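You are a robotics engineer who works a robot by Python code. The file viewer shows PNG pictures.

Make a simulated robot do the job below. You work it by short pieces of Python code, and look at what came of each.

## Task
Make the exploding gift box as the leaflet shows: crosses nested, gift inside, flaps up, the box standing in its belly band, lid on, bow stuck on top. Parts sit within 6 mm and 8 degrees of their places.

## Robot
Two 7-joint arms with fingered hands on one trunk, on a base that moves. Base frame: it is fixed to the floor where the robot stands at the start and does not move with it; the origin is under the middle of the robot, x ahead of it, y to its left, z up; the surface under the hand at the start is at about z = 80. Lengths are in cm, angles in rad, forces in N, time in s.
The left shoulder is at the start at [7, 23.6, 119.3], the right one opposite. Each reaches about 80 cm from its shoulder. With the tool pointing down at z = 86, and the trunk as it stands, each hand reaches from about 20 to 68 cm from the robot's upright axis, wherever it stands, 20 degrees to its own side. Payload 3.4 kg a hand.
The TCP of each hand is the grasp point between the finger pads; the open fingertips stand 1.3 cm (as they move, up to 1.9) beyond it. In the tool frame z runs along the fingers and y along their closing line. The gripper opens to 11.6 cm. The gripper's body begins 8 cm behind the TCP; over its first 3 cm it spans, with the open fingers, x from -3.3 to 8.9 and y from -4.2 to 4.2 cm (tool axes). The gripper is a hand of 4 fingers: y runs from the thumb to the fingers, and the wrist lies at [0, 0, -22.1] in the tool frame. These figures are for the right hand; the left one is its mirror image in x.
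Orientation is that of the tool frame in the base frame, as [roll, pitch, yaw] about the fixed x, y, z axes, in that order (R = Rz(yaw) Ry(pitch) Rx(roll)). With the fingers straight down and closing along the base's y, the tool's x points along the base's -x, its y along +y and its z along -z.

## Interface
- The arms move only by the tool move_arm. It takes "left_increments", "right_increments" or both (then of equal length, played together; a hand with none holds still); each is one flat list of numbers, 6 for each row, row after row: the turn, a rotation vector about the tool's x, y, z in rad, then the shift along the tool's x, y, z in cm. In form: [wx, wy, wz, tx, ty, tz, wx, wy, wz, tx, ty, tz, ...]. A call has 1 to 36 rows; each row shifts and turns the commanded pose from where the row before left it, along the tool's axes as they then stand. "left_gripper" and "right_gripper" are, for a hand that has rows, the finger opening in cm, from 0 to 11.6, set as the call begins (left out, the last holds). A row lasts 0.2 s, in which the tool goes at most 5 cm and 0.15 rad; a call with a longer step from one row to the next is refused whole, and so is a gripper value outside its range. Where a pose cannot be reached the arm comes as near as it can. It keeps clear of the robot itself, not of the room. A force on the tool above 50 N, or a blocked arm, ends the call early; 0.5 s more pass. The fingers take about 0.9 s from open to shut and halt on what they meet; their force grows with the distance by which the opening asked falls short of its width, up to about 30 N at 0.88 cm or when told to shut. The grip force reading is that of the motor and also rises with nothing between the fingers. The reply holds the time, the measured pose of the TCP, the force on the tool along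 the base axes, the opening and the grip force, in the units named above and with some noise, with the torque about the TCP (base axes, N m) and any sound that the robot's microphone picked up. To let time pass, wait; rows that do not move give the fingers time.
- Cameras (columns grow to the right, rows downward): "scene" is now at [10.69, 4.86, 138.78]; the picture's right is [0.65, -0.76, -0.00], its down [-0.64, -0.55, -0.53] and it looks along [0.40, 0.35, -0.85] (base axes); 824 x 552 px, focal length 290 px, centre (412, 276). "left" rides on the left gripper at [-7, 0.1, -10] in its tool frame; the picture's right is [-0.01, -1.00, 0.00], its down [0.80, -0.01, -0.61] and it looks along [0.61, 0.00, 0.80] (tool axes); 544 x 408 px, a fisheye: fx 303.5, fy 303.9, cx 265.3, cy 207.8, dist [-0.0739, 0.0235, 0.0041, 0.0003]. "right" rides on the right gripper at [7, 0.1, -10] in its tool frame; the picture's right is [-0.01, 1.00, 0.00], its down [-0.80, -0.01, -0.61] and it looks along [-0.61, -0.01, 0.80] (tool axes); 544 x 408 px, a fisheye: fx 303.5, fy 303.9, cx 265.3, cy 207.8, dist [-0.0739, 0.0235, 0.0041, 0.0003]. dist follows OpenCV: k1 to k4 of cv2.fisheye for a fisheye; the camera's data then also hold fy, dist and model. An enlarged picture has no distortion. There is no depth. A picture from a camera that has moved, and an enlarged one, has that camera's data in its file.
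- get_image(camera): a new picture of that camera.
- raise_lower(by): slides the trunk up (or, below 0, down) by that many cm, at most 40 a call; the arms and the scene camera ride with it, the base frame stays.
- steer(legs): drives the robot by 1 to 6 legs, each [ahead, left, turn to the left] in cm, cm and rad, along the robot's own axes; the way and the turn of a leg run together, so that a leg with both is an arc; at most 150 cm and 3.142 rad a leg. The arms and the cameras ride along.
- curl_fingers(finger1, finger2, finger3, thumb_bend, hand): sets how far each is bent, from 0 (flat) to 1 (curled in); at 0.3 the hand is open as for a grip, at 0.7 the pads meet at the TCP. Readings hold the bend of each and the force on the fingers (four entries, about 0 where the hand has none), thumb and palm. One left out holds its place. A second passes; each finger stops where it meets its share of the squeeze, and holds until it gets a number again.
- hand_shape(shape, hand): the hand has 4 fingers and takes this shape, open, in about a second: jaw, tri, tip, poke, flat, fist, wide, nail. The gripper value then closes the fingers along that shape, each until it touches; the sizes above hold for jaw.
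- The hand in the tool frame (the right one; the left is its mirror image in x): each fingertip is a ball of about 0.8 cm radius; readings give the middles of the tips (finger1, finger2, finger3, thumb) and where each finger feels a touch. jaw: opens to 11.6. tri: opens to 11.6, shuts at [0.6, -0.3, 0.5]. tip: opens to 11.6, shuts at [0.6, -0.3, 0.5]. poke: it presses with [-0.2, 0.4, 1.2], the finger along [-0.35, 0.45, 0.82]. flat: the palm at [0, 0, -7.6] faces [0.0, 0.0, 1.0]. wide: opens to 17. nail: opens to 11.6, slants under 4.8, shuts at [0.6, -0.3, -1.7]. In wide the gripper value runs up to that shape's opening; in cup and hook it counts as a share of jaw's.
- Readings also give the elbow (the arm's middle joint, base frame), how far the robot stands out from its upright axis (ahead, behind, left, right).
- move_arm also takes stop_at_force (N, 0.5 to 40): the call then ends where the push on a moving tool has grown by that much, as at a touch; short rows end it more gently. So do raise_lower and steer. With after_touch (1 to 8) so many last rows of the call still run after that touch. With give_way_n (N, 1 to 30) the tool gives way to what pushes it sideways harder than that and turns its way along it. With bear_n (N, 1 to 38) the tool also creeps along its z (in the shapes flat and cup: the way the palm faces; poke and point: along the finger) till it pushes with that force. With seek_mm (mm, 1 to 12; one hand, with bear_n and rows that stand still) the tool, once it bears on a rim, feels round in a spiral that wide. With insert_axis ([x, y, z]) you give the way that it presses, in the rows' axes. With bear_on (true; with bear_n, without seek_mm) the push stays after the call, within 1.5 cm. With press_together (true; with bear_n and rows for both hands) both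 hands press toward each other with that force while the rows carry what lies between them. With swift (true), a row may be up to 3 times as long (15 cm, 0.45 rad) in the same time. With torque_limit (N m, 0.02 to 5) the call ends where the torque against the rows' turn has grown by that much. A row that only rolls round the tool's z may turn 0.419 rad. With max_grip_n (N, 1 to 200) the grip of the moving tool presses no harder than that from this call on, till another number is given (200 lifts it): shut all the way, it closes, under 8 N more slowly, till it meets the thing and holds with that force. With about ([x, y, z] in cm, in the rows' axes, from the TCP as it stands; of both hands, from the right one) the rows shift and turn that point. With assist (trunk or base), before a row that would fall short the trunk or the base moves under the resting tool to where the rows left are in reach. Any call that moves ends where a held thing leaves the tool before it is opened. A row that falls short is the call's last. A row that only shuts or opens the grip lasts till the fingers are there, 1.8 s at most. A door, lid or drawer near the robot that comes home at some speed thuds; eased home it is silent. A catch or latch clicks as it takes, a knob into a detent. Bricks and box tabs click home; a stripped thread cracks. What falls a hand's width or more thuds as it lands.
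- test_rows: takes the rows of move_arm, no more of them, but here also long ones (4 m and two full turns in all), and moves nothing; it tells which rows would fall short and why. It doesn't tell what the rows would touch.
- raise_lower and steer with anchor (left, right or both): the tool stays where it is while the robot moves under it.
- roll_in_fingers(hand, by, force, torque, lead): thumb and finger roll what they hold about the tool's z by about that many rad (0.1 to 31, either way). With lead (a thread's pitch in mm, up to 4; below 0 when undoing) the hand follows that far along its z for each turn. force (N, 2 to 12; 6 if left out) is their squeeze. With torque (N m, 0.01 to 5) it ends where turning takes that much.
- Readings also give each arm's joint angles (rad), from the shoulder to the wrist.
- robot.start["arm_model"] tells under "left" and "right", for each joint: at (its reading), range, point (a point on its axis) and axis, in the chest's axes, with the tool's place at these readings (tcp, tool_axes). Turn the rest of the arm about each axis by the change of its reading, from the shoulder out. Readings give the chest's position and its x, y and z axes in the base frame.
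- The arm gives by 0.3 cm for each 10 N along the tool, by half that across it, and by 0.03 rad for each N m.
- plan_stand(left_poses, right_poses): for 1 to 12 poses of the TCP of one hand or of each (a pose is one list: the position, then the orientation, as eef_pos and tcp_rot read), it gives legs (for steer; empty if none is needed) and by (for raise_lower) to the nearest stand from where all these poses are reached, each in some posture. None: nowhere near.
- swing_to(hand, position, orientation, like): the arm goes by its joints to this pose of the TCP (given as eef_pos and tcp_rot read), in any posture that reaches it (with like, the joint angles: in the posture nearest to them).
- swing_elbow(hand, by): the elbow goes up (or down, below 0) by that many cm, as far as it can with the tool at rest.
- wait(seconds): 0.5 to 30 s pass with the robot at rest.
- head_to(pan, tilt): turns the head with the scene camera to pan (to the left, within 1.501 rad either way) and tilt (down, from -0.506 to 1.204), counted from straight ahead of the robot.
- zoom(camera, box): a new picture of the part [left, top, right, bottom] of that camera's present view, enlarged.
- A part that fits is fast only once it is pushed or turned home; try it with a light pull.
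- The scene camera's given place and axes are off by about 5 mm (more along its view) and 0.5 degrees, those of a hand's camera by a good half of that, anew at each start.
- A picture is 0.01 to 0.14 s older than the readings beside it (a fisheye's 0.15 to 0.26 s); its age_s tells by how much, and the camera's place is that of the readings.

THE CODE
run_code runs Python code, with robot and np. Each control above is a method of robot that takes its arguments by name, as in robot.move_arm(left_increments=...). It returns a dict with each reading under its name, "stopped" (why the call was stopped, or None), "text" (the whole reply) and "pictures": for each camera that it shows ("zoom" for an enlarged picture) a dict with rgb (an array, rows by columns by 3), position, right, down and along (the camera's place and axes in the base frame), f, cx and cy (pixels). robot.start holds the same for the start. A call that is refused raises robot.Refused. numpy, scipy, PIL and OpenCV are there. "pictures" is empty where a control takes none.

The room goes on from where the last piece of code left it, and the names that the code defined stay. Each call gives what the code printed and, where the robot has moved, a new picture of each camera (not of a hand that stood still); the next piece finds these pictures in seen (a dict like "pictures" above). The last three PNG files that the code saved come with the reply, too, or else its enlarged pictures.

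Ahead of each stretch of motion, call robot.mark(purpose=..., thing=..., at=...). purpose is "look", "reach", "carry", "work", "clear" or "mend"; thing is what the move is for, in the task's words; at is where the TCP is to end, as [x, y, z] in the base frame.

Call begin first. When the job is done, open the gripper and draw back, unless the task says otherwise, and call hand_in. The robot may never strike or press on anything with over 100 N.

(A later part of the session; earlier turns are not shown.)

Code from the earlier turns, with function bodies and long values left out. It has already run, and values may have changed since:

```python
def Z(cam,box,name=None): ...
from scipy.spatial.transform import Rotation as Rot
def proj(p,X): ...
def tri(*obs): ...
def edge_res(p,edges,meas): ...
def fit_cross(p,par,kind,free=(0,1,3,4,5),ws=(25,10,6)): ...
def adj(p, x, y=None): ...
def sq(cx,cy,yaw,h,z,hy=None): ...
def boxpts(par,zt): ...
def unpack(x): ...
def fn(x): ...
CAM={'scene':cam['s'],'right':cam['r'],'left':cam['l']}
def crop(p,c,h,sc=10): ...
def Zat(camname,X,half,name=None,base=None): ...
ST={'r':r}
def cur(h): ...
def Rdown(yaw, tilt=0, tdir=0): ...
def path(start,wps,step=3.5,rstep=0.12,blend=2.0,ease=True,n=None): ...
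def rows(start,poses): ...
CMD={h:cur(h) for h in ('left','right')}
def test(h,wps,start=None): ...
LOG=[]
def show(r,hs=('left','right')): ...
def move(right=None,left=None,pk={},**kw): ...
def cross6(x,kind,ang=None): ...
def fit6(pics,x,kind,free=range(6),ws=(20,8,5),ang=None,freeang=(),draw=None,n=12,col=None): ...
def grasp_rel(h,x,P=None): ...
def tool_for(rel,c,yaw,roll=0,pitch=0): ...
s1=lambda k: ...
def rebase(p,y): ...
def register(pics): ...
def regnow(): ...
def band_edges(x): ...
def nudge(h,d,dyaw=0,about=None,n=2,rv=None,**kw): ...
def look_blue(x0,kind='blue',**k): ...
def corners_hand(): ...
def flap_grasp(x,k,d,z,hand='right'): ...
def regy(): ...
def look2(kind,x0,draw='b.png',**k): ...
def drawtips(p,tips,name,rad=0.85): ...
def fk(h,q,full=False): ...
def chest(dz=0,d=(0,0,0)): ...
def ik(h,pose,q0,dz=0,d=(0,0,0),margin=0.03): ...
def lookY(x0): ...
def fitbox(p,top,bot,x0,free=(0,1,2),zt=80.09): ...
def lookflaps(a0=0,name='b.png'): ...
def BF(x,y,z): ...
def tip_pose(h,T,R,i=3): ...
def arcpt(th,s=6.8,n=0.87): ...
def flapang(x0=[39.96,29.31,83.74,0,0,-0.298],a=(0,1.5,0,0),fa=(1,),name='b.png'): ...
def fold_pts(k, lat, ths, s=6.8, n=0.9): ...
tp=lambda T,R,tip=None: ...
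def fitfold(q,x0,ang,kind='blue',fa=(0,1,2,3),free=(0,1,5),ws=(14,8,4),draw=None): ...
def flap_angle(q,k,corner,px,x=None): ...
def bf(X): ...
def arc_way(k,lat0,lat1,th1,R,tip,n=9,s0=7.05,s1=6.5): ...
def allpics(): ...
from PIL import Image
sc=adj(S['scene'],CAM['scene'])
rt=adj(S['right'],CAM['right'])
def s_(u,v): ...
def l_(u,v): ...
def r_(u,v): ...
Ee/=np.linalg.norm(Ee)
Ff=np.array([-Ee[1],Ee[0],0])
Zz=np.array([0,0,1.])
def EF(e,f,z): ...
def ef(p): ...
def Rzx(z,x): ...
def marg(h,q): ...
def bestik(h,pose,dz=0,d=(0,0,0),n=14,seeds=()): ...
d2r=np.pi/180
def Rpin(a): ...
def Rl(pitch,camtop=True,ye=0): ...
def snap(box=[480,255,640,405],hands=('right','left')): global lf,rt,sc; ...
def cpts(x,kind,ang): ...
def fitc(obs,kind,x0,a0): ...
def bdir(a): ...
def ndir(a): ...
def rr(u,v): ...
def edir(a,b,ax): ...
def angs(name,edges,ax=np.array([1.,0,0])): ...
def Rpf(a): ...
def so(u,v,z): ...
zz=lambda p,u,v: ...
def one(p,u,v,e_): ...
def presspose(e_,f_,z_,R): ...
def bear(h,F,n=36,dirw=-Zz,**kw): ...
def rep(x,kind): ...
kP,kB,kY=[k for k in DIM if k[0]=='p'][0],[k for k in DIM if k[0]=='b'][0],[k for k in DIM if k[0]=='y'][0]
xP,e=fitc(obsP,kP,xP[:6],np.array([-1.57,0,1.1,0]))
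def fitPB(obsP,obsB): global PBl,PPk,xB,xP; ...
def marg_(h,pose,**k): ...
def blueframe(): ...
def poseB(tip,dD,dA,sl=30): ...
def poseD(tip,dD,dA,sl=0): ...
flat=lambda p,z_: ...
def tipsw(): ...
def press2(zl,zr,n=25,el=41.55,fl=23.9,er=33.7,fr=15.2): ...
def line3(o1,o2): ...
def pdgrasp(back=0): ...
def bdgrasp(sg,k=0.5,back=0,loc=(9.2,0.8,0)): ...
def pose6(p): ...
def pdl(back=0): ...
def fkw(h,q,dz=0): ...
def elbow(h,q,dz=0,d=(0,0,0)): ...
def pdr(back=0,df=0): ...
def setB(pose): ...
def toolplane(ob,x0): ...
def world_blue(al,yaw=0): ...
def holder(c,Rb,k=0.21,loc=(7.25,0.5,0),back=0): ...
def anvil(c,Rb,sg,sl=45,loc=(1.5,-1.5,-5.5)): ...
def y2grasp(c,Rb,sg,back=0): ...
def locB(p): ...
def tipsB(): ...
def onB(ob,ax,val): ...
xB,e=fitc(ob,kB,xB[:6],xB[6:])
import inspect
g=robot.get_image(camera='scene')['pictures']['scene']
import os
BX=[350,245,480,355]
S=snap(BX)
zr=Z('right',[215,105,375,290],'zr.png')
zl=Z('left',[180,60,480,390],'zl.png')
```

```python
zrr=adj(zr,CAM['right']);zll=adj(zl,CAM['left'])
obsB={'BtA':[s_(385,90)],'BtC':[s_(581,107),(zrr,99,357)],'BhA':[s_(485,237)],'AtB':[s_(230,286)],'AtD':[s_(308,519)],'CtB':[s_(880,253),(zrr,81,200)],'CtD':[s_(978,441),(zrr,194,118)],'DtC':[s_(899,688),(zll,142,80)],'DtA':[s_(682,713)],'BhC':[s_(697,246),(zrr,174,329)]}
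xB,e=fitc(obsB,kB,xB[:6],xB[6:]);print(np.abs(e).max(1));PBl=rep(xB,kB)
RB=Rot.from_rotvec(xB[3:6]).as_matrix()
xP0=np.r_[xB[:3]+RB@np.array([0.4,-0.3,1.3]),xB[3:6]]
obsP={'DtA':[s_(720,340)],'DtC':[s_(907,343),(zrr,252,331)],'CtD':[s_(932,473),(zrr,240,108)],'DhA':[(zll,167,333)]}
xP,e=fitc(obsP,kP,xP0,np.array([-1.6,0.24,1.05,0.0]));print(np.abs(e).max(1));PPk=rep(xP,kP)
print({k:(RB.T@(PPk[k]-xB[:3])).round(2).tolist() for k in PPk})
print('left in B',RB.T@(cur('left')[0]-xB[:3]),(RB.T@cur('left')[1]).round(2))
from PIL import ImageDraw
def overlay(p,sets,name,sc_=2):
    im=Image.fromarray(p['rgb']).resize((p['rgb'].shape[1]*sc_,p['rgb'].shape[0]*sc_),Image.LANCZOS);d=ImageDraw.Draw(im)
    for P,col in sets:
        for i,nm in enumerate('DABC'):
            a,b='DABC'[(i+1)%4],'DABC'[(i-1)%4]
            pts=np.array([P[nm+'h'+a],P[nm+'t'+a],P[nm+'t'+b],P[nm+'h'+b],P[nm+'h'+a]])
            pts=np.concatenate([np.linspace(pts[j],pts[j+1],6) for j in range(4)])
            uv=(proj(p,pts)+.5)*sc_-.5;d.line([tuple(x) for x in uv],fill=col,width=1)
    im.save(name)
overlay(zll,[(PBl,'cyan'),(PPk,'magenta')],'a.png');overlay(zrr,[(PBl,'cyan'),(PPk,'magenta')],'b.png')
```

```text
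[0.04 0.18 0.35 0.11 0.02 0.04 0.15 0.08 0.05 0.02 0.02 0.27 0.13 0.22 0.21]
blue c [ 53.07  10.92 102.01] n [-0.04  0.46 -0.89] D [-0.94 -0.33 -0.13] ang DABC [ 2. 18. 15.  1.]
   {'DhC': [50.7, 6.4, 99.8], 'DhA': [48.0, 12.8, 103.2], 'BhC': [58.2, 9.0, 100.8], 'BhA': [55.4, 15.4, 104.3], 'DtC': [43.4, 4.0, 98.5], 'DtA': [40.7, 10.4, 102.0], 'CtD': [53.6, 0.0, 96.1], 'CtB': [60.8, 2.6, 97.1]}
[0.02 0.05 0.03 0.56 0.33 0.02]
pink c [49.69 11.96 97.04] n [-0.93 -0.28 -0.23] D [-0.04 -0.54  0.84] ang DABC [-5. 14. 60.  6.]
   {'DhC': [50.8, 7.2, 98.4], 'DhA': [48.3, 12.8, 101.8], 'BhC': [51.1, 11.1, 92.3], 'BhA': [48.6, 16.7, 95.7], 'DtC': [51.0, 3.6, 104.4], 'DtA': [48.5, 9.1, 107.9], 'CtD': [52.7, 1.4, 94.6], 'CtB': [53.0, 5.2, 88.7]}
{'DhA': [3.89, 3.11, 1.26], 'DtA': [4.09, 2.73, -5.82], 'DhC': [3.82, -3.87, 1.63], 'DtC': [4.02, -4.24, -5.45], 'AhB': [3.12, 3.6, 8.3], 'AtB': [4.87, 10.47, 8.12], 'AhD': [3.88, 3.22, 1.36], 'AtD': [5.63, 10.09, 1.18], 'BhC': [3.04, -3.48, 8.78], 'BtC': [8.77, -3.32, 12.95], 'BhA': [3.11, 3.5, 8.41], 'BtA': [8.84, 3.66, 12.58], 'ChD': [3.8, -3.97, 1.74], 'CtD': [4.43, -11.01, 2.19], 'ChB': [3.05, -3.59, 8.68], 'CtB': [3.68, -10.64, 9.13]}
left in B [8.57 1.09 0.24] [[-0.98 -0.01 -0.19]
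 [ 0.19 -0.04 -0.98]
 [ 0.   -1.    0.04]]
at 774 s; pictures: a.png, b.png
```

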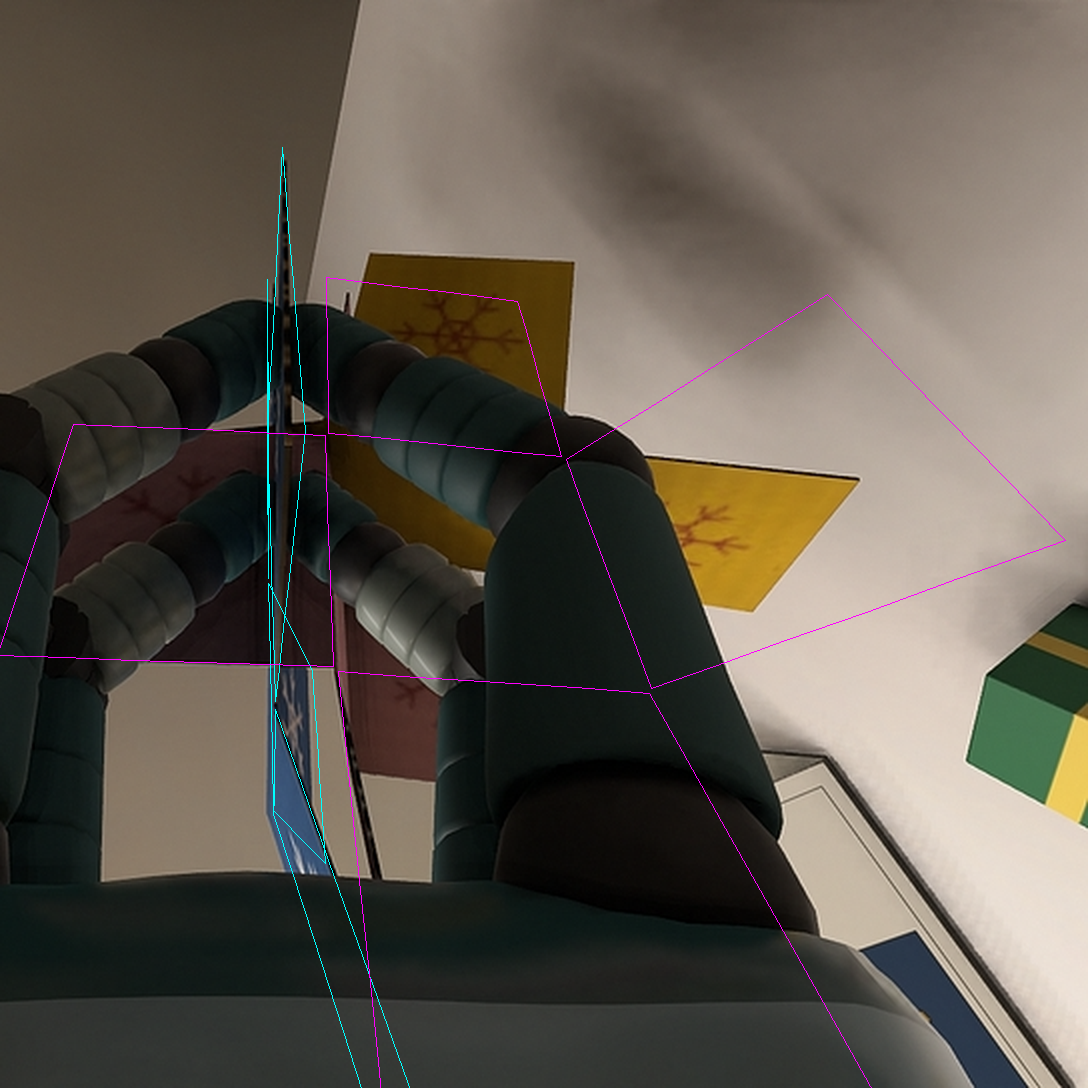

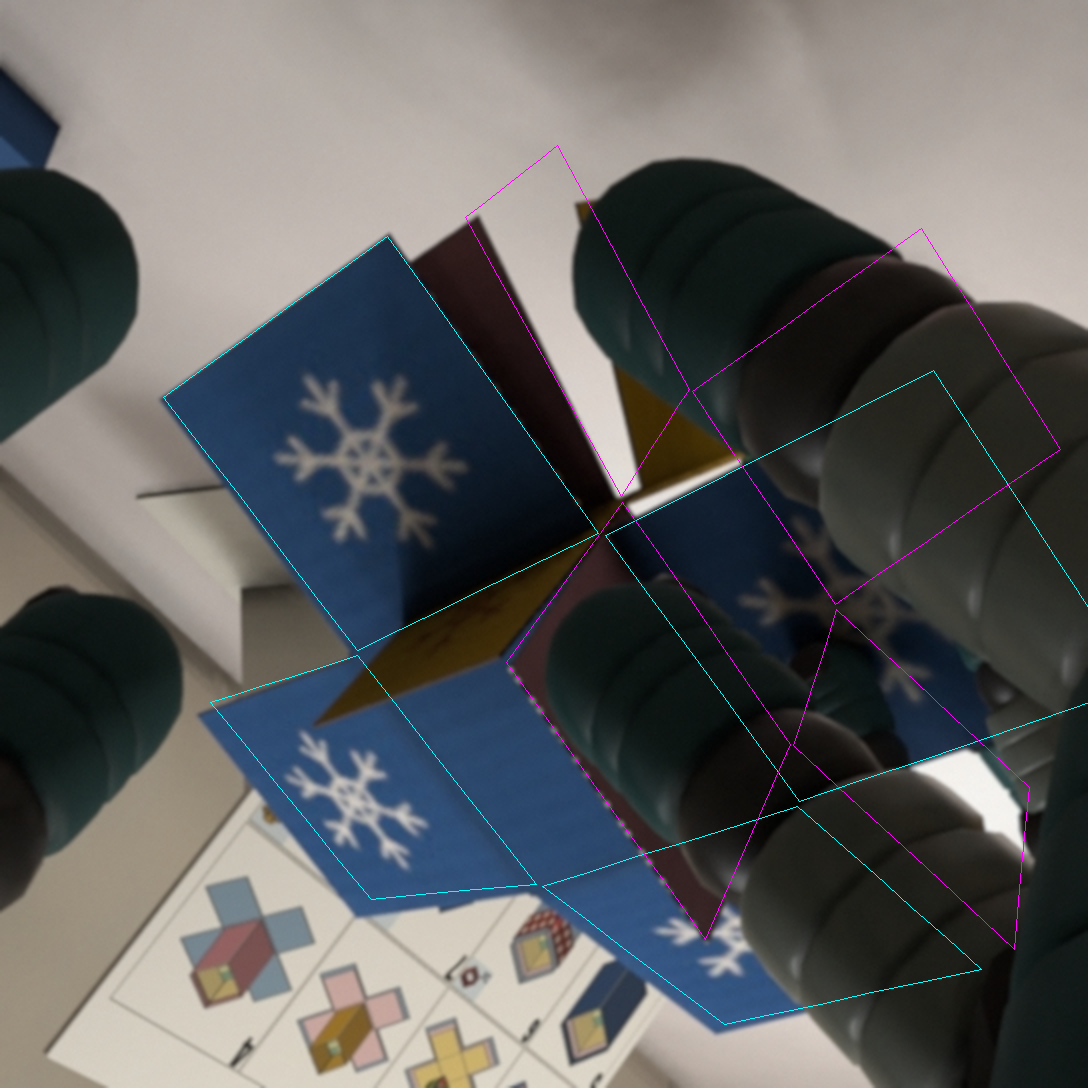

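```python
pLb=RB.T@(cur('left')[0]-xB[:3]);RLb=RB.T@cur('left')[1]
def Ggen(psi,tau):
    # columns: e', f', z' of the working frame (hinge axis along e')
    G=np.c_[Ee,Ff,Zz];G=np.linalg.qr(G)[0]*np.sign(np.diag(np.linalg.qr(G)[1]))
    return G@Rot.from_euler('ZY',[psi,tau]).as_matrix()
def Rblue(G,beta):
    X=np.cos(beta)*G[:,1]-np.sin(beta)*G[:,2];Zn=np.sin(beta)*G[:,1]+np.cos(beta)*G[:,2];return np.c_[X,np.cross(Zn,X),Zn]
def leftD(H,G,beta):
    R=Rblue(G,beta);c=H+4*R[:,0];return c+R@pLb,R@RLb
def pinch(H,G,el,side,gam,d,y0,cam):
    # flap from hinge H, pointing to side (-1 right, +1 left) at elevation el; hand comes from the tip, turned by gam to the robot's side; cam=+1: tool x to the robot
    u=side*np.cos(el)*G[:,1]+np.sin(el)*G[:,2];z=-u*np.cos(gam)+G[:,0]*np.sin(gam)
    x=cam*(-G[:,0]*np.cos(gam)-u*np.sin(gam))
    return H+u*d-G[:,0]*y0,Rzx(z,x)
def chain(h,poses,q0,dz=0,d=(0,0,0),start=None):
    q=np.array(q0);out=[];prev=start
    for P in poses:
        seq=path(prev,[P],step=5,rstep=0.3,ease=False) if prev is not None else [P]
        for s in seq:
            for m in (0.3,0.12,0.03):
                q1,e=ik(h,s,q,dz,d,margin=m)
                if e<0.1:break
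            q=q1
        out.append((round(float(marg(h,q).min()),2),round(float(e),1),q.round(2).tolist()));prev=P
    return out
qL=ST['r']['left_joint angles'];qR=ST['r']['right_joint angles']
H=EF(52,10,103)
for psi,tau in [(0,0.3),(-0.3,0.3),(-0.2,0.5)]:
    G=Ggen(psi,tau);print('psi,tau',psi,tau)
    print(' L',*chain('left',[leftD(H,G,45*d2r),leftD(H,G,85*d2r)],qL,start=cur('left')),sep='\n    ')
    for cam in (1,-1):
        print(' R cam',cam,*chain('right',[pinch(H,G,55*d2r,-1,0.35,2.6,0,cam),pinch(H,G,10*d2r,-1,0.35,2.6,0,cam),pinch(H-10*G[:,1],G,0,-1,0.35,2.6,0,cam)],qR,start=cur('right')),sep='\n    ')
print(cur('right')[1].round(2),ef(cur('right')[1][:,0]),ef(cur('right')[1][:,2]))
```

```text
psi,tau 0 0.3
 L
    (0.8, 0.0, [0.15, 0.46, -1.12, 1.71, -1.21, -0.98, -0.59])
    (0.47, 0.0, [0.15, 0.07, -1.16, 1.27, -1.41, -1.14, 0.19])
 R cam
    1
    (0.58, 0.0, [1.68, 0.58, -1.99, 1.53, 2.08, -0.74, -0.72])
    (0.3, 0.0, [0.81, 0.81, -1.23, 1.51, 2.56, -0.6, -1.43])
    (0.3, 0.0, [0.45, 0.81, -0.74, 1.34, 2.56, -0.95, -1.54])
 R cam
    -1
    (0.03, 7.8, [2.07, 0.37, -2.54, 1.88, 1.54, -0.13, -2.97])
    (0.64, 0.0, [1.3, 0.81, -1.93, 1.51, 0.26, 0.55, -1.99])
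    (0.69, 0.0, [1.17, 0.94, -1.88, 1.34, 0.35, 0.9, -2.07])
psi,tau -0.3 0.3
 L
    (0.82, 0.0, [0.04, 0.52, -0.83, 1.69, -1.38, -0.42, -0.48])
    (0.64, 0.0, [0.02, 0.24, -0.94, 1.47, -1.6, -0.67, 0.24])
 R cam
    1
    (0.51, 0.0, [1.75, 0.62, -2.06, 1.72, 1.73, -0.6, -0.1])
    (0.5, 0.0, [1.36, 0.87, -2.06, 1.8, 1.41, 0.33, 0.08])
    (0.31, 0.0, [1.38, 1.08, -2.25, 1.79, 1.1, 0.69, 0.36])
 R cam
    -1
    (0.03, 2.3, [1.86, 0.58, -2.19, 1.81, 1.57, -0.49, -2.97])
    (0.3, 0.0, [1.01, 0.94, -1.63, 1.8, 0.89, 0.14, -2.7])
    (0.4, 0.0, [0.96, 1.16, -1.73, 1.79, 0.79, 0.54, -2.6])
psi,tau -0.2 0.5
 L
    (0.59, 0.0, [0.17, 0.65, -1.04, 1.93, -0.75, -0.76, -0.9])
    (0.66, 0.0, [-0.0, 0.26, -1.0, 1.69, -1.11, -0.86, -0.23])
 R cam
    1
    (0.57, 0.0, [1.67, 0.55, -1.99, 1.45, 2.19, -0.81, -0.54])
    (0.31, 0.0, [0.88, 0.9, -1.37, 1.68, 2.56, -0.33, -1.13])
    (0.3, 0.0, [0.23, 0.96, -0.67, 1.68, 2.56, -0.61, -1.3])
 R cam
    -1
    (0.03, 7.7, [1.67, 0.62, -1.96, 1.8, 1.57, -0.69, -2.97])
    (0.69, 0.0, [1.27, 0.88, -1.87, 1.68, 0.33, 0.3, -1.86])
    (0.8, 0.0, [1.07, 1.13, -1.77, 1.68, 0.44, 0.58, -2.03])
[[-0.07 -0.97  0.25]
 [-0.91  0.16  0.37]
 [-0.4  -0.2  -0.89]] [-0.36 -0.84 -0.4 ] [ 0.36  0.27 -0.89]
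at 774 s; pictures: none, as the robot has not moved
```

```python
H=EF(52,10,107);G=Ggen(-0.1,0.3)
def crosspts(P):
    out=[]
    for i,nm in enumerate('DABC'):
        a,b='DABC'[(i+1)%4],'DABC'[(i-1)%4]
        for s in np.linspace(0,1,4):
            for t in np.linspace(0,1,4):
                out.append((1-s)*((1-t)*P[nm+'h'+a]+t*P[nm+'t'+a])+s*((1-t)*P[nm+'h'+b]+t*P[nm+'t'+b]))
    return np.array(out)
Tb=crosspts(cpts(np.zeros(6),kB,xB[6:]));Tp=crosspts(cpts(np.array([0.35,-0.35,1.4,0,0,0]),kP,[-1.57,0.24,1.05,0]));Ty=crosspts(cpts(np.array([0.4,-3.9,4.8,-np.pi/2,0,0]),kY,[0,0,0,0]))
TT=np.r_[Tb,Tp,Ty]
def handpts(pose,h,op=3):
    sx=1 if h=='right' else -1;o=op/2
    L=[([x,s*(y+o*k),z],r) for x in (1.9,-1.9) for s in (1,-1) for y,z,r,k in ((0.7,0.45,.8,1),(1.5,-1.4,.9,.9),(2.5,-2.5,1,.7),(3.6,-3.6,1.1,.5),(3.3,-6,1.2,.2))]
    L+=[([0,0,-11],4.2),([0,0,-16],3.6),([0,0,-22],4.8),([sx*7,0,-10],2.2)]
    return np.array([pose[0]+pose[1]@np.array(p) for p,r in L]),np.array([r for p,r in L])
def dist_(A,B):
    return float((np.linalg.norm(A[0][:,None]-B[0][None],axis=2)-A[1][:,None]-B[1][None]).min())
def tangle_from_left(P):
    R=P[1]@RLb.T;c=P[0]-R@pLb;return (c+TT@R.T,np.zeros(len(TT)))
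Pr=pinch(H,G,58*d2r,-1,0.35,2.6,0,1);Pr0=(Pr[0]-11*Pr[1][:,2],Pr[1])
Pl=leftD(H,G,45*d2r)
pl=path(cur('left'),[Pl]);pr=path(cur('right'),[Pr0],n=len(pl));print(len(pl))
for a,b in list(zip(pl,pr))[::2]:
    T=tangle_from_left(a);hl=handpts(a,'left',0);hr=handpts(b,'right')
    print(round(dist_(T,hr),1),round(dist_(hl,hr),1),'minz',T[0][:,2].min().round(1),(hl[0][:,2]-hl[1]).min().round(1))
CMD['left']=cur('left');CMD['right']=cur('right')
test('left',[Pl,leftD(H,G,85*d2r)]);test('right',[Pr0,Pr,pinch(H,G,10*d2r,-1,0.35,2.6,0,1)])
```

```text
18
16.0 17.5 minz 87.5 98.2
15.1 17.3 minz 89.4 98.1
14.6 16.8 minz 92.0 97.9
14.2 16.7 minz 93.2 97.6
13.8 16.8 minz 94.5 96.5
12.8 17.2 minz 94.3 95.4
8.4 18.3 minz 94.4 94.4
4.5 20.0 minz 94.8 93.6
3.6 20.6 minz 95.3 93.1
every row is in reach
left fingertips at the last pose, as now bent (base frame): [[41.2, 26.3, 93.3], [41.7, 26.0, 97.1], [41.5, 27.0, 97.2], [41.0, 27.1, 93.4]]
every row is in reach
right fingertips at the last pose, as now bent (base frame): [[45.6, 24.8, 109.6], [49.3, 24.4, 108.9], [48.1, 23.2, 104.5], [44.6, 23.7, 105.3]]
at 778 s; pictures: scene
```

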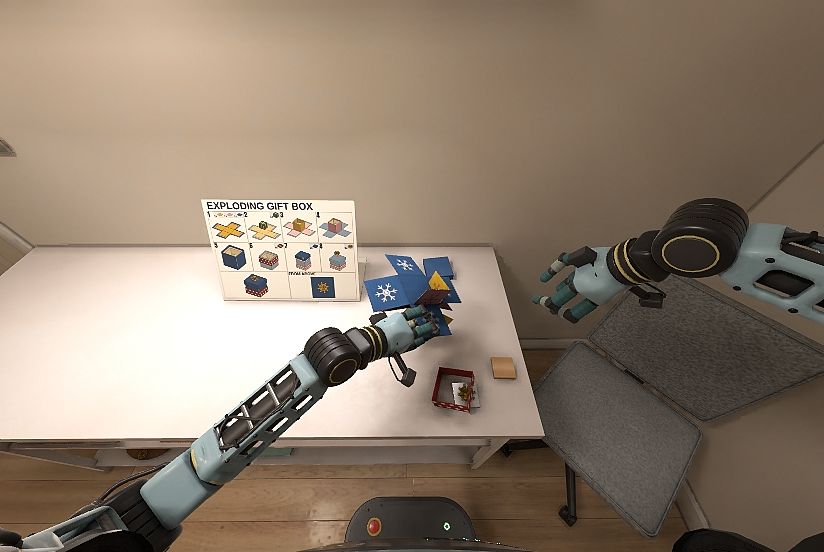

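```python
robot.mark(purpose='mend',thing='linked crosses',at=list(map(float,Pl[0])))
r=move(left=[Pl],right=[Pr0],pk=dict(step=4,rstep=0.125),right_gripper=3.0)
print(proj(robot.get_image(camera='scene')['pictures']['scene'],H))
BX=[330,200,510,360];S=snap(BX)
```

```text
t 783.8 stopped None
right pos [47.39, 19.59, 118.39] rot [2.611, 0.002, -3.099] F [-0.1, -0.2, 0.2] T [-0.02, 0.03, 0.0] w 2.94 gf 0.0 ff [0.0, 0.1, 0.0, 0.0, 0.0, 0.1]
   tips [[1.85, 2.33, 0.57], [-1.9, 2.37, 0.54], [-1.93, -2.32, 0.41], [1.72, -2.33, 0.48]] q [2.023, 0.785, -1.979, 1.723, 2.14, -0.981, -0.555] elbow [32.61, -18.36, 140.56]
left pos [40.35, 34.28, 98.85] rot [-1.771, -0.81, -1.301] F [-0.7, 0.1, 0.2] T [0.04, -0.02, -0.02] w 0.0 gf 21.9 ff [19.5, 19.5, 20.4, 0.0, 18.3, 0.0]
   tips [[-1.93, 0.31, 0.26], [1.88, 0.5, 0.26], [1.85, -0.65, 0.4], [-1.79, -0.55, 0.26]] q [0.129, 0.555, -1.038, 1.873, -1.107, -0.857, -0.712] elbow [-4.49, 50.62, 108.08]
  + left_touch : [[-1.74, -0.19, 0.28], [1.9, -0.01, 0.28], [1.82, -0.09, 0.34], [-1.83, -0.26, 0.3]]
  + left joints allow a turn about the tool's z of : [3.142, -4.363]
  + right joints allow a turn about the tool's z of : [3.84, -2.443]
[[424.04 279.96]]
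at 785 s; pictures: scene, right, left, scene.png, right.png, left.png
```

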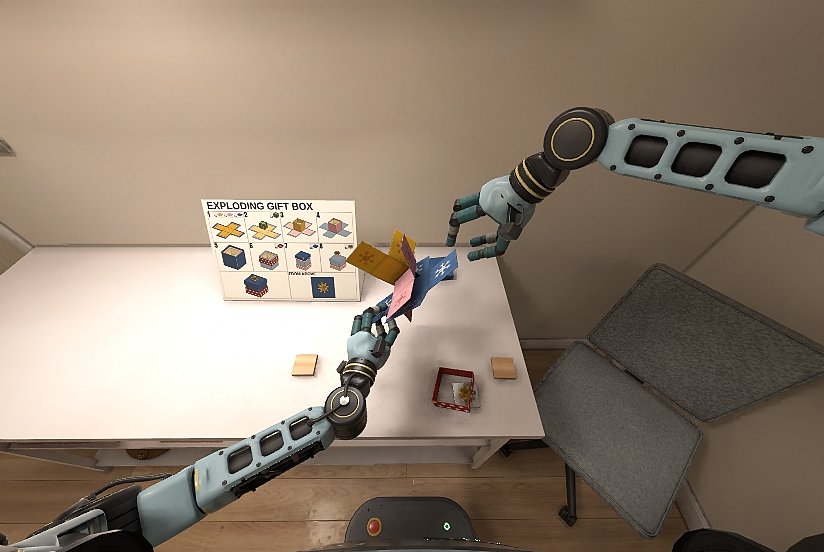

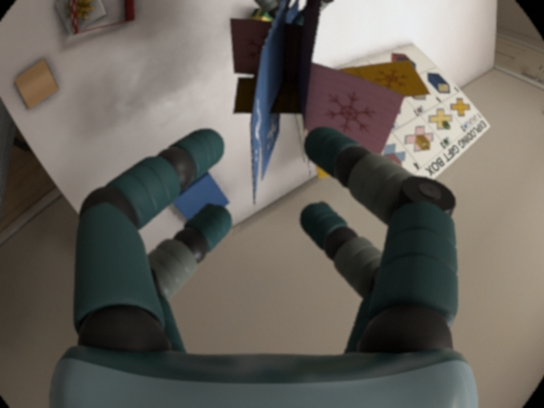

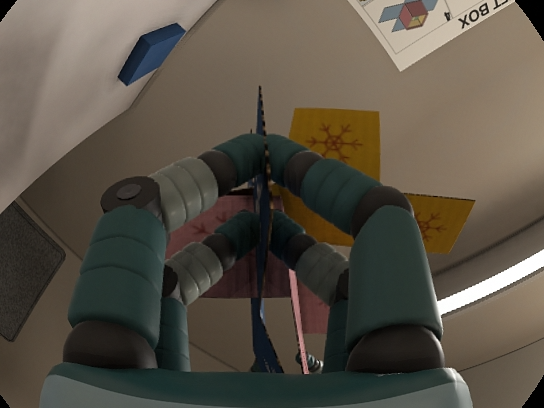

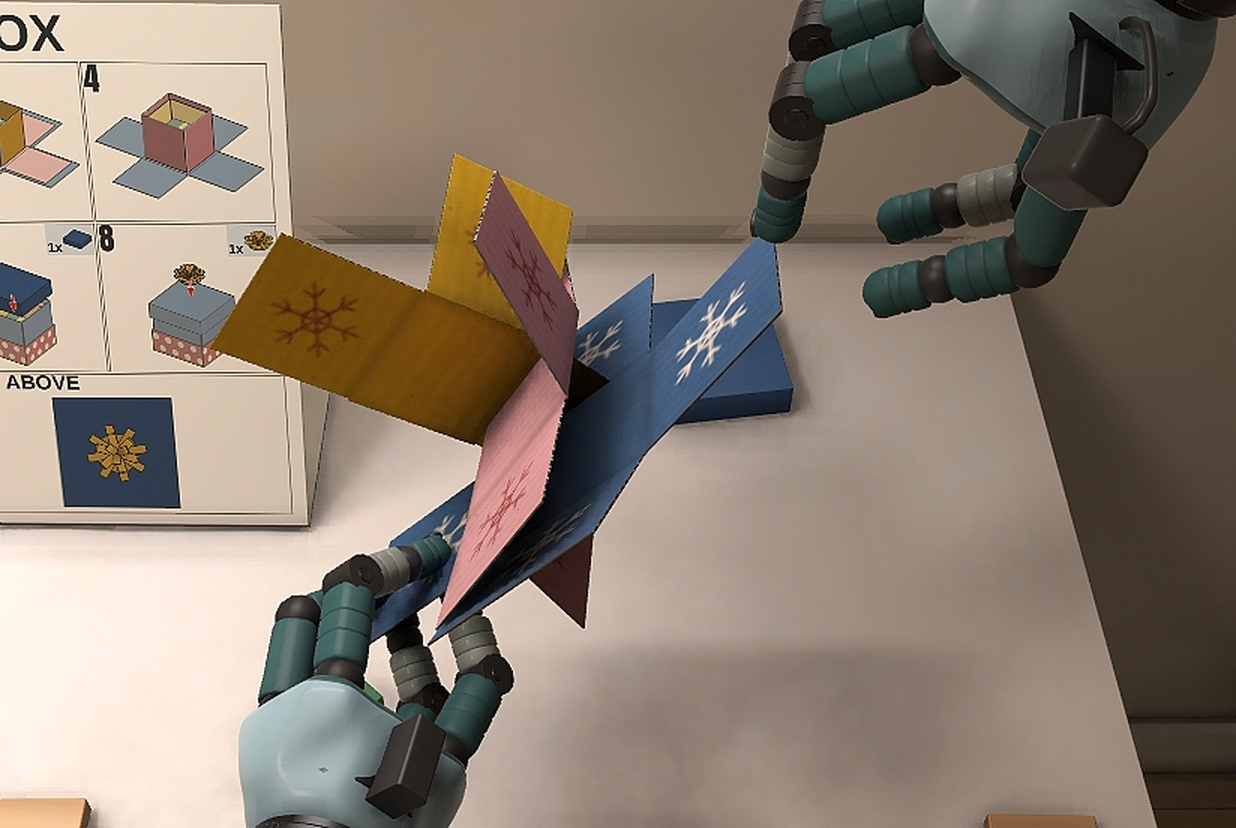

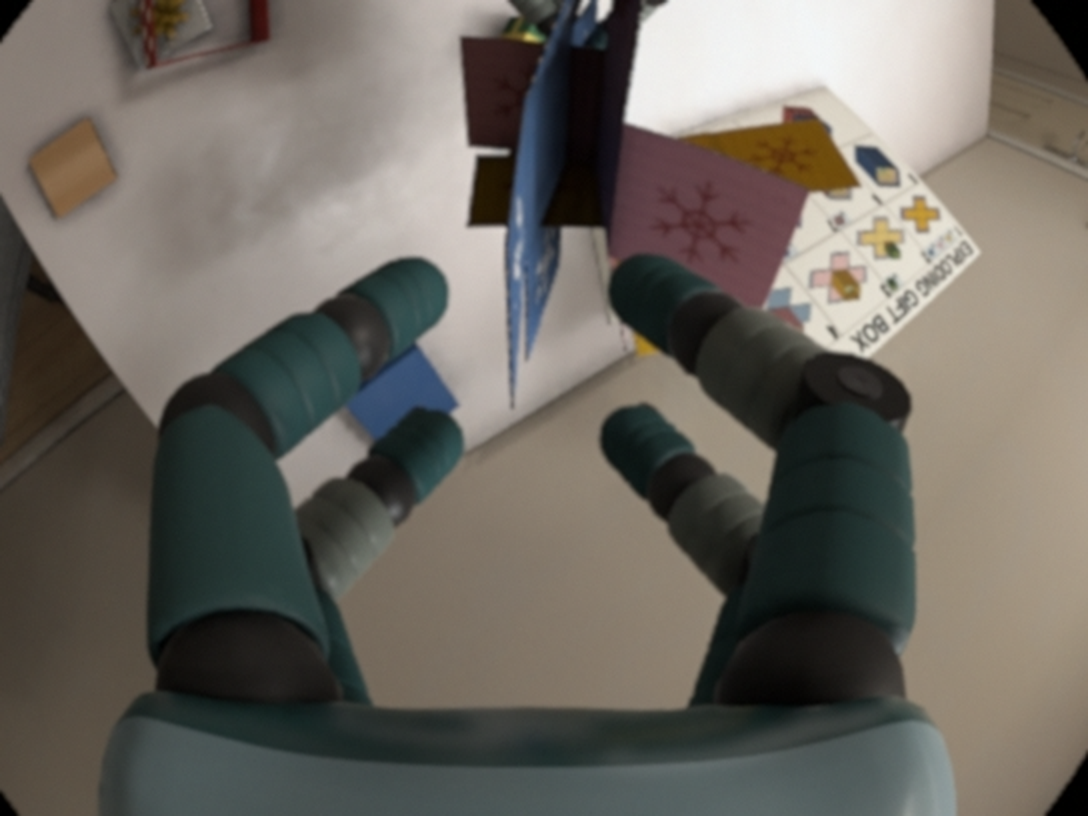

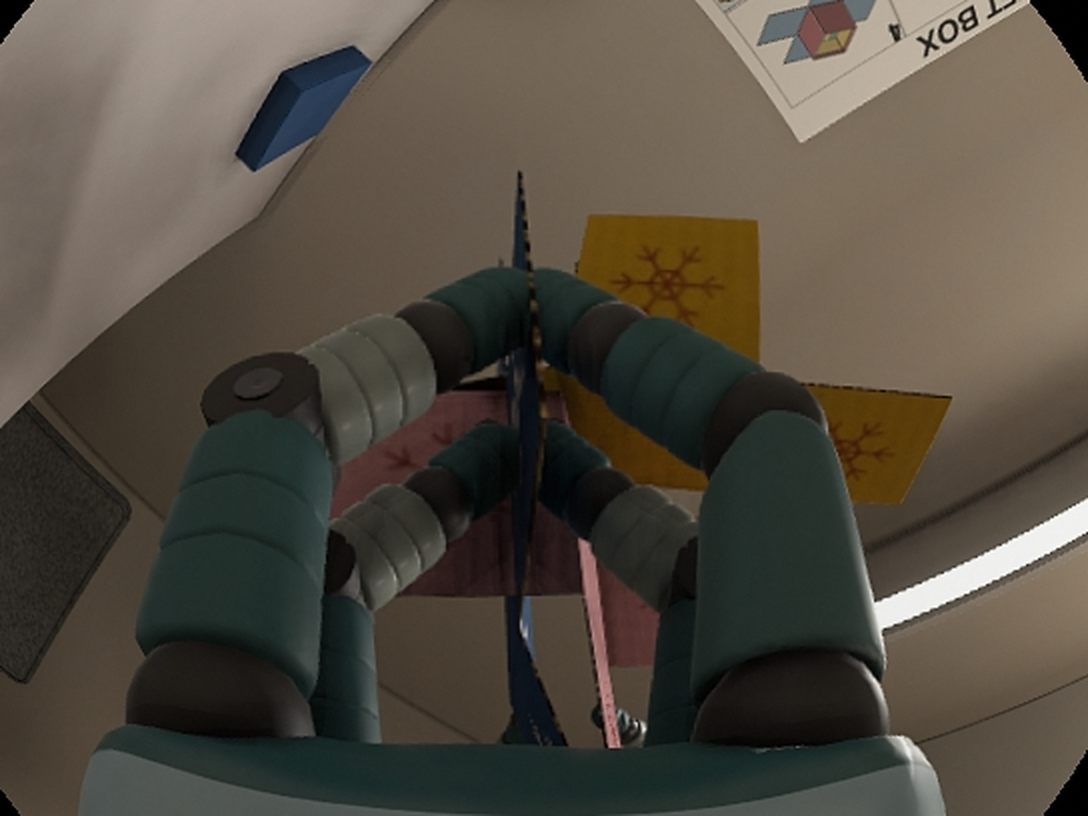

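```python
Rb0=Rblue(G,45*d2r);c0=H+4*Rb0[:,0]
obsB={'BtC':[s_(775,237),r_(513,408)],'BtA':[s_(781,312)],'BhA':[s_(645,452)],'AtB':[s_(596,531)],'AtD':[s_(429,645)],'CtB':[s_(653,274),r_(527,360)],'DtC':[s_(390,545),l_(520,172)]}
xB,e=fitc(obsB,kB,np.r_[c0,Rot.from_matrix(Rb0).as_rotvec()],xB[6:]);print(np.abs(e).max(1));PBl=rep(xB,kB)
RB=Rot.from_rotvec(xB[3:6]).as_matrix()
xP0=np.r_[xB[:3]+RB@np.array([0.4,-0.3,2.5]),xB[3:6]]
obsP={'DtA':[s_(585,628),r_(462,38)],'DtC':[r_(468,144)],'BtA':[s_(475,243),r_(808,190)],'BtC':[s_(496,171)],'BhA':[s_(567,398),r_(624,124)],'AtB':[s_(544,503)],'AtD':[s_(438,628)],'DhA':[l_(586,595)]}
xP,e=fitc(obsP,kP,xP0,np.array([-1.6,0.24,1.05,0.0]));print(np.abs(e).max(1));PPk=rep(xP,kP)
print({k:(RB.T@(PPk[k]-xB[:3])).round(2).tolist() for k in PPk})
print('left in B',RB.T@(cur('left')[0]-xB[:3]),(RB.T@cur('left')[1]).round(2))
overlay(rt,[(PBl,'cyan'),(PPk,'magenta')],'a.png');overlay(sc,[(PBl,'cyan'),(PPk,'magenta')],'b.png')
```

```text
[0.48 0.21 0.05 0.03 0.06 0.03 0.06 0.01 0.09 0.05]
blue c [ 51.82  12.49 104.67] n [0.31 0.65 0.69] D [-0.15  0.75 -0.64] ang DABC [-1. 16. 11.  2.]
   {'DhC': [54.9, 15.1, 100.8], 'DhA': [47.6, 15.9, 103.4], 'BhC': [56.0, 9.1, 106.0], 'BhA': [48.8, 9.9, 108.5], 'DtC': [53.7, 20.9, 95.8], 'DtA': [46.4, 21.7, 98.3], 'CtD': [62.4, 14.4, 98.5], 'CtB': [63.5, 8.6, 103.5]}
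[0.05 0.16 0.09 0.02 0.01 0.03 0.07 0.07 0.07 0.07 0.06]
pink c [ 52.93  14.58 105.95] n [0.24 0.82 0.52] D [-0.22  0.56 -0.8 ] ang DABC [-76.   3.  62.   0.]
   {'DhC': [55.4, 16.3, 102.0], 'DhA': [48.8, 16.9, 104.2], 'BhC': [57.0, 12.3, 107.7], 'BhA': [50.4, 12.8, 109.9], 'DtC': [53.4, 11.6, 97.1], 'DtA': [46.8, 12.2, 99.3], 'CtD': [62.3, 15.7, 99.8], 'CtB': [63.8, 11.8, 105.3]}
{'DhA': [4.05, 3.08, 1.61], 'DtA': [3.97, 2.93, -5.47], 'DhC': [4.09, -3.9, 1.77], 'DtC': [4.01, -4.06, -5.32], 'AhB': [-2.82, 3.19, 3.39], 'AtB': [-2.78, 10.28, 3.55], 'AhD': [3.94, 3.19, 1.64], 'AtD': [3.99, 10.28, 1.8], 'BhC': [-2.88, -3.9, 3.57], 'BtC': [-4.53, -3.76, 10.47], 'BhA': [-2.92, 3.08, 3.42], 'BtA': [-4.56, 3.22, 10.32], 'ChD': [3.98, -4.01, 1.8], 'CtD': [4.02, -11.1, 1.95], 'ChB': [-2.78, -4.01, 3.55], 'CtB': [-2.74, -11.1, 3.7]}
left in B [ 9.44  1.24 -0.23] [[-0.98 -0.06 -0.2 ]
 [ 0.21 -0.07 -0.98]
 [ 0.04 -1.    0.08]]
at 785 s; pictures: a.png, b.png
```

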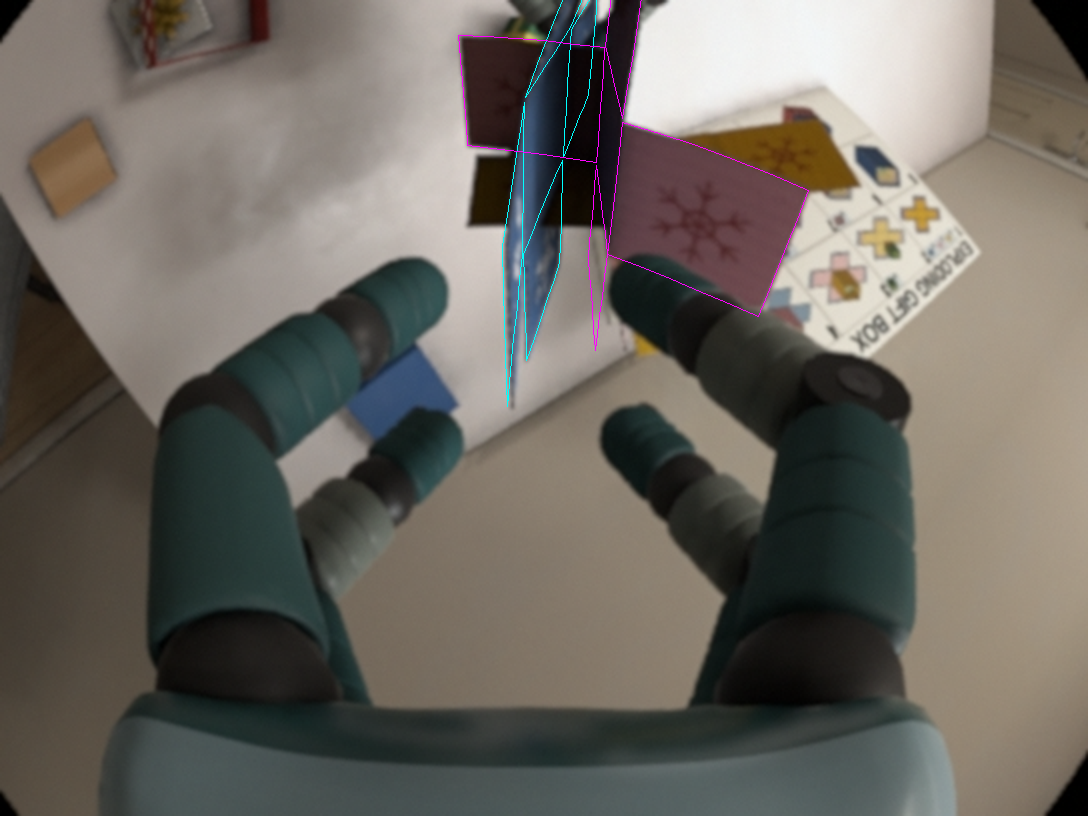

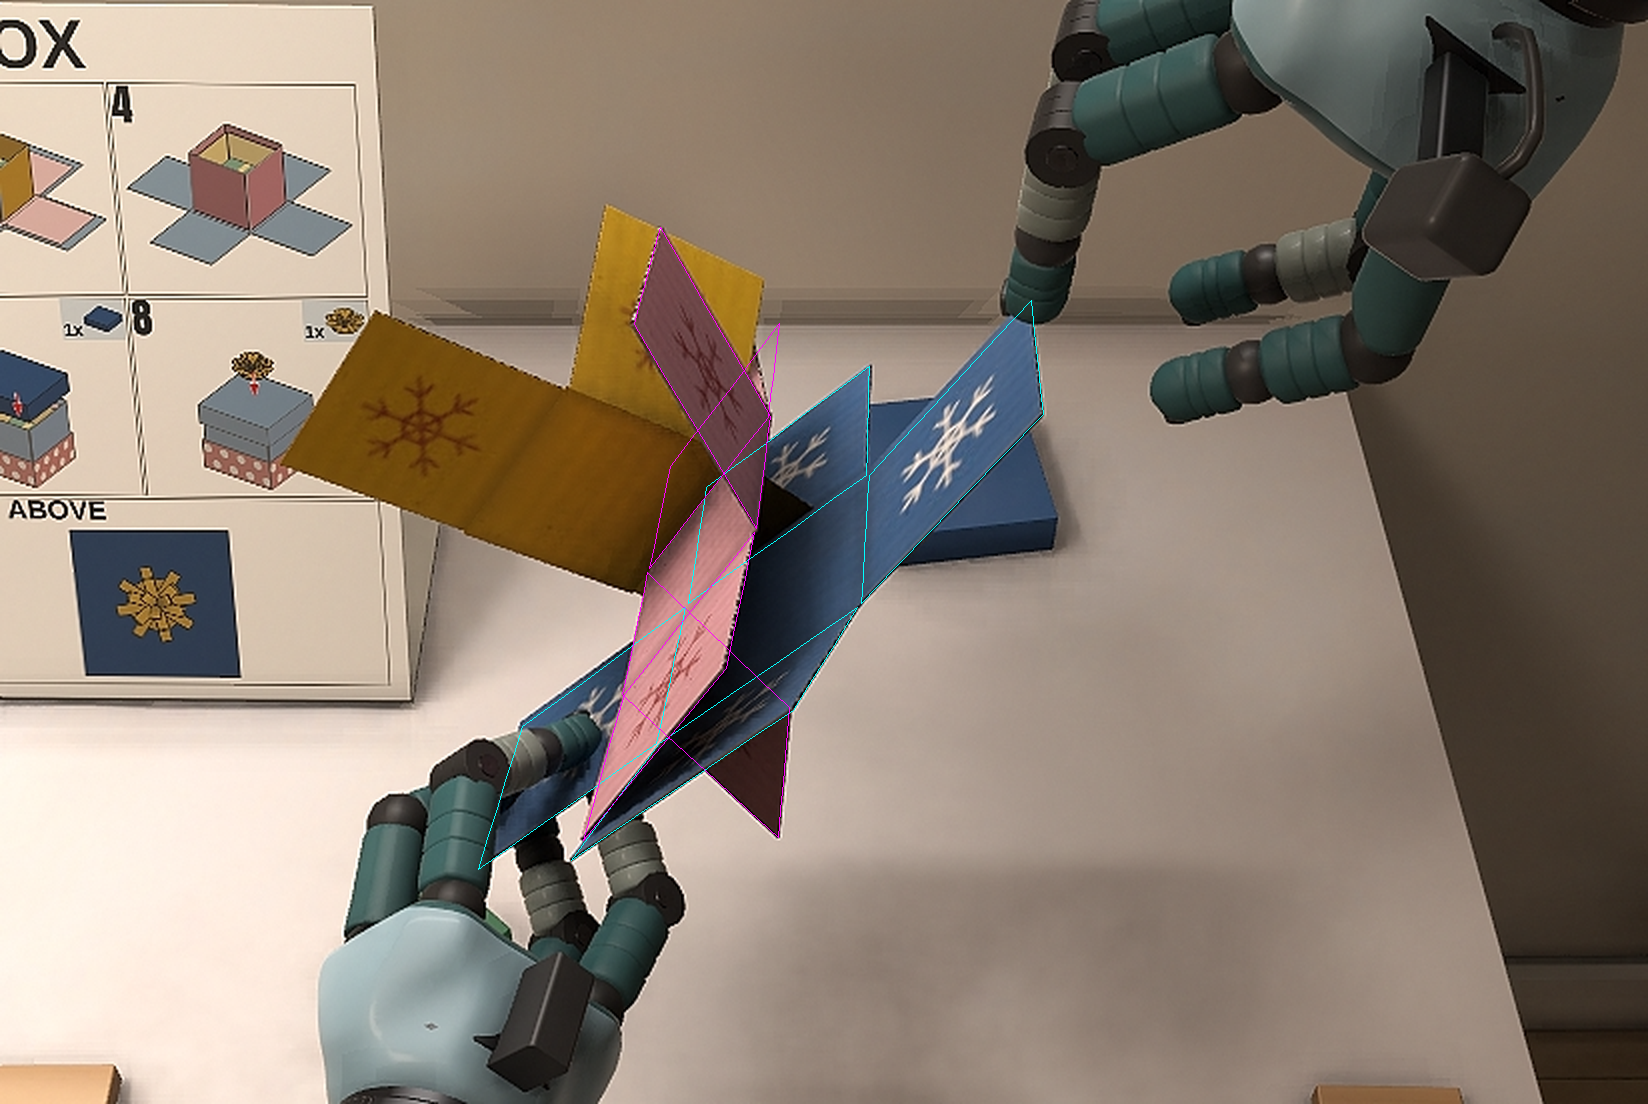

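```python
def Gfrom(ax):
    ax=ax/np.linalg.norm(ax);f_=np.cross(Zz,ax);f_/=np.linalg.norm(f_);return np.c_[ax,f_,np.cross(ax,f_)]
def rotabout(P,c,ax,a):
    Q=Rot.from_rotvec(np.array(ax)*a).as_matrix();return c+Q@(P[0]-c),Q@P[1]
def back(P,d): return P[0]-d*P[1][:,2],P[1]
G=Gfrom(-RB[:,1]);Hb=(PBl['BhC']+PBl['BhA'])/2
u=(PBl['BtC']+PBl['BtA'])/2-Hb;u/=np.linalg.norm(u);el=np.arctan2(u@G[:,2],-u@G[:,1]);beta=np.arctan2(-RB[:,0]@G[:,2],RB[:,0]@G[:,1]);print(el/d2r,beta/d2r,ef(Hb),ef(G[:,0]))
Pr1=pinch(Hb,G,el+3*d2r,-1,0.3,2.5,-0.4,1)
Pr2=pinch(Hb,G,10*d2r,-1,0.3,2.5,-0.4,1)
Pl1=rotabout(cur('left'),Hb,G[:,0],-(68*d2r-beta))
Rb1=Rblue(G,68*d2r);cb1=Hb+4*Rb1[:,0];print((Rb1.T@(Pl1[0]-cb1)).round(2))
Hp=cb1+Rb1@np.array([-2.9,-0.4,3.5])
Pl3=back(pinch(Hp,G,35*d2r,1,0.35,2.5,0,-1),12)
Pl2a=back(Pl1,9)
mid=Rot.from_matrix(np.array([Pl1[1],Pl3[1]]));from scipy.spatial.transform import Slerp
Pl2b=(Pl2a[0]+11*Rb1[:,2]-1*Rb1[:,0],Slerp([0,1],mid)(0.45).as_matrix())
Tp=(crosspts(PPk)-xB[:3])@RB
RPb=RB.T@Rot.from_rotvec(xP[3:6]).as_matrix();cPb=RB.T@(xP[:3]-xB[:3])
Ty=cPb+crosspts(cpts(np.array([0,-3.3,3.3,-np.pi/2-0.1,0,0]),kY,[0,0,0,0]))@RPb.T
TT=np.r_[Tb,Tp,Ty];Tw=(cb1+TT@Rb1.T,np.zeros(len(TT)))
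pl=path(Pl1,[Pl2a,Pl2b,Pl3],step=4,rstep=0.13);print(len(pl),np.linalg.norm(Rot.from_matrix(Pl1[1].T@Pl3[1]).as_rotvec()))
print([round(dist_(Tw,handpts(a,'left',3)),1) for a in pl])
qL=ST['r']['left_joint angles'];qR=ST['r']['right_joint angles']
print(*chain('left',[Pl1,Pl2a,Pl2b,Pl3,back(Pl3,-12),pinch(Hp+8*G[:,1],G,0,1,0.35,2.5,0,-1)],qL,start=cur('left')),sep='\n')
print(*chain('right',[Pr1,Pr2,pinch(Hb-10*G[:,1],G,0,-1,0.3,2.5,0,1)],qR,start=cur('right')),sep='\n')
print(cur('right')[1].T@(Pr1[0]-cur('right')[0]))
```

```text
54.316991962966895 42.88062132961119 [ 52.41   9.49 107.23] [ 0.94 -0.1  -0.33]
[ 9.43  1.24 -0.23]
19 1.8788820923893725
[1.1, 1.9, 4.6, 4.9, 4.0, 3.3, 2.9, 3.4, 4.7, 6.1, 6.0, 6.6, 6.0, 4.4, 3.6, 3.8, 4.3, 5.1, 5.6]
(0.71, 0.0, [0.09, 0.31, -1.07, 1.65, -1.3, -0.95, -0.23])
(0.65, 0.0, [-0.09, 0.42, -1.16, 1.86, -1.42, -1.09, -0.24])
(0.08, 0.0, [0.07, 1.05, -0.77, 2.43, 0.1, -0.91, -0.34])
(0.56, 0.0, [0.82, 0.68, -0.53, 1.57, 1.68, -1.45, -0.74])
(0.74, 0.0, [0.78, 0.47, -0.69, 1.47, 1.51, -1.26, -0.74])
(0.82, 0.0, [0.38, 0.48, -0.28, 1.36, 1.96, -1.19, -1.14])
(0.58, 0.0, [1.77, 0.55, -1.98, 1.47, 2.17, -0.87, -0.65])
(0.3, 0.0, [0.9, 0.88, -1.27, 1.61, 2.56, -0.53, -1.27])
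(0.3, 0.0, [0.38, 0.92, -0.66, 1.55, 2.56, -0.83, -1.4])
[-0.76 -0.34 10.59]
at 785 s; pictures: none, as the robot has not moved
```

```python
robot.mark(purpose='mend',thing='blue cross flap',at=list(map(float,Pr1[0])))
r=move(right=[Pr1],pk=dict(step=4))
r=robot.move_arm(right_increments=[0.]*6,right_gripper=0,max_grip_n=26);ST['r']=r;print(r['right_grip_width'],r['right_finger forces'],r['right_force'],r.get('right_touch'))
if min(r['right_finger forces'][:3])>3:
    r=move(right=[Pr2],left=[Pl1],pk=dict(step=4,rstep=0.13))
    Pl2b=(Pl2b[0]+4*G[:,1]+1.5*G[:,0],Pl2b[1])
    robot.mark(purpose='mend',thing='pink cross flap',at=list(map(float,Pl3[0])))
    r=robot.move_arm(left_increments=[0.]*6,left_gripper=3.0);ST['r']=r
    r=move(left=[Pl2a,Pl2b,Pl3],pk=dict(step=4.3,rstep=0.135))
S=snap(BX)
```

```text
t 787.8 stopped None
right pos [48.1, 24.63, 108.83] rot [2.609, -0.08, -3.081] F [0.3, 0.2, -0.2] T [-0.03, -0.02, 0.02] w 2.94 gf 0.0 ff [0.1, 0.1, 0.0, 0.0, 0.0, 0.0]
   tips [[1.85, 2.33, 0.57], [-1.9, 2.37, 0.54], [-1.93, -2.32, 0.41], [1.72, -2.33, 0.48]] q [1.773, 0.569, -1.984, 1.494, 2.159, -0.867, -0.639] elbow [35.85, -12.32, 136.05]
  + left_touch : [[-1.82, -0.19, 0.28], [1.91, 0.03, 0.28], [1.79, -0.11, 0.33], [-1.79, -0.28, 0.3]]
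  + right joints allow a turn about the tool's z of : [4.014, -2.443]
0.01 [23.9, 24.1, 23.8, 0.1, 24.9, 0.0] [-0.8, 0.4, 0.4] [[1.9, 0.17, 0.45], [-1.79, 0.13, 0.39], [-1.93, -0.01, 0.33], [1.79, 0.07, 0.41]]
t 792.0 stopped None
right pos [47.66, 23.3, 107.25] rot [1.843, -0.265, 3.059] F [-1.3, 1.3, -0.3] T [-0.07, -0.08, -0.03] w 0.01 gf 26.4 ff [22.8, 24.9, 24.5, 0.1, 26.2, 0.0]
   tips [[1.93, 0.59, 0.37], [-1.88, 0.58, 0.43], [-1.9, -0.47, 0.44], [1.79, -0.42, 0.3]] q [0.909, 0.897, -1.297, 1.625, 2.595, -0.522, -1.304] elbow [29.55, -21.66, 120.8]
left pos [40.28, 29.18, 95.69] rot [-1.914, -1.217, -1.031] F [2.0, -2.1, 1.9] T [0.01, 0.05, -0.04] w 0.0 gf 22.0 ff [21.6, 20.0, 20.0, 0.1, 20.2, 0.1]
   tips [[-1.87, 0.23, 0.3], [1.92, 0.58, 0.28], [1.91, -0.61, 0.3], [-1.88, -0.58, 0.36]] q [0.07, 0.302, -1.058, 1.648, -1.33, -0.946, -0.229] elbow [-3.59, 44.34, 105.67]
  + left_touch : [[-1.81, -0.24, 0.44], [1.91, 0.09, 0.33], [1.77, -0.1, 0.31], [-1.87, -0.28, 0.42]]
  + right_touch : [[1.91, 0.05, 0.41], [-1.87, 0.19, 0.4], [-1.9, 0.02, 0.42], [1.83, -0.07, 0.41]]
  + left joints allow a turn about the tool's z of : [3.491, -3.142]
  + right joints allow a turn about the tool's z of : [4.363, -2.094]
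t 797.8 stopped None
left pos [42.31, 40.44, 116.1] rot [2.245, 0.128, 0.511] F [0.8, 0.0, 0.6] T [-0.02, -0.01, -0.01] w 3.08 gf 0.1 ff [0.0, 0.0, 0.0, 0.1, 0.0, 0.0]
   tips [[-1.91, 2.3, 0.48], [1.87, 2.28, 0.35], [1.93, -2.36, 0.33], [-1.83, -2.27, 0.35]] q [0.846, 0.747, -0.606, 1.604, 1.749, -1.386, -0.726] elbow [6.25, 59.32, 119.98]
  + right_touch : [[1.9, 0.1, 0.38], [-1.84, -0.02, 0.48], [-1.94, -0.09, 0.47], [1.81, 0.04, 0.41]]
  + left joints allow a turn about the tool's z of : [2.269, -3.84]
at 799 s; pictures: scene, right, left, scene.png, right.png, left.png
```

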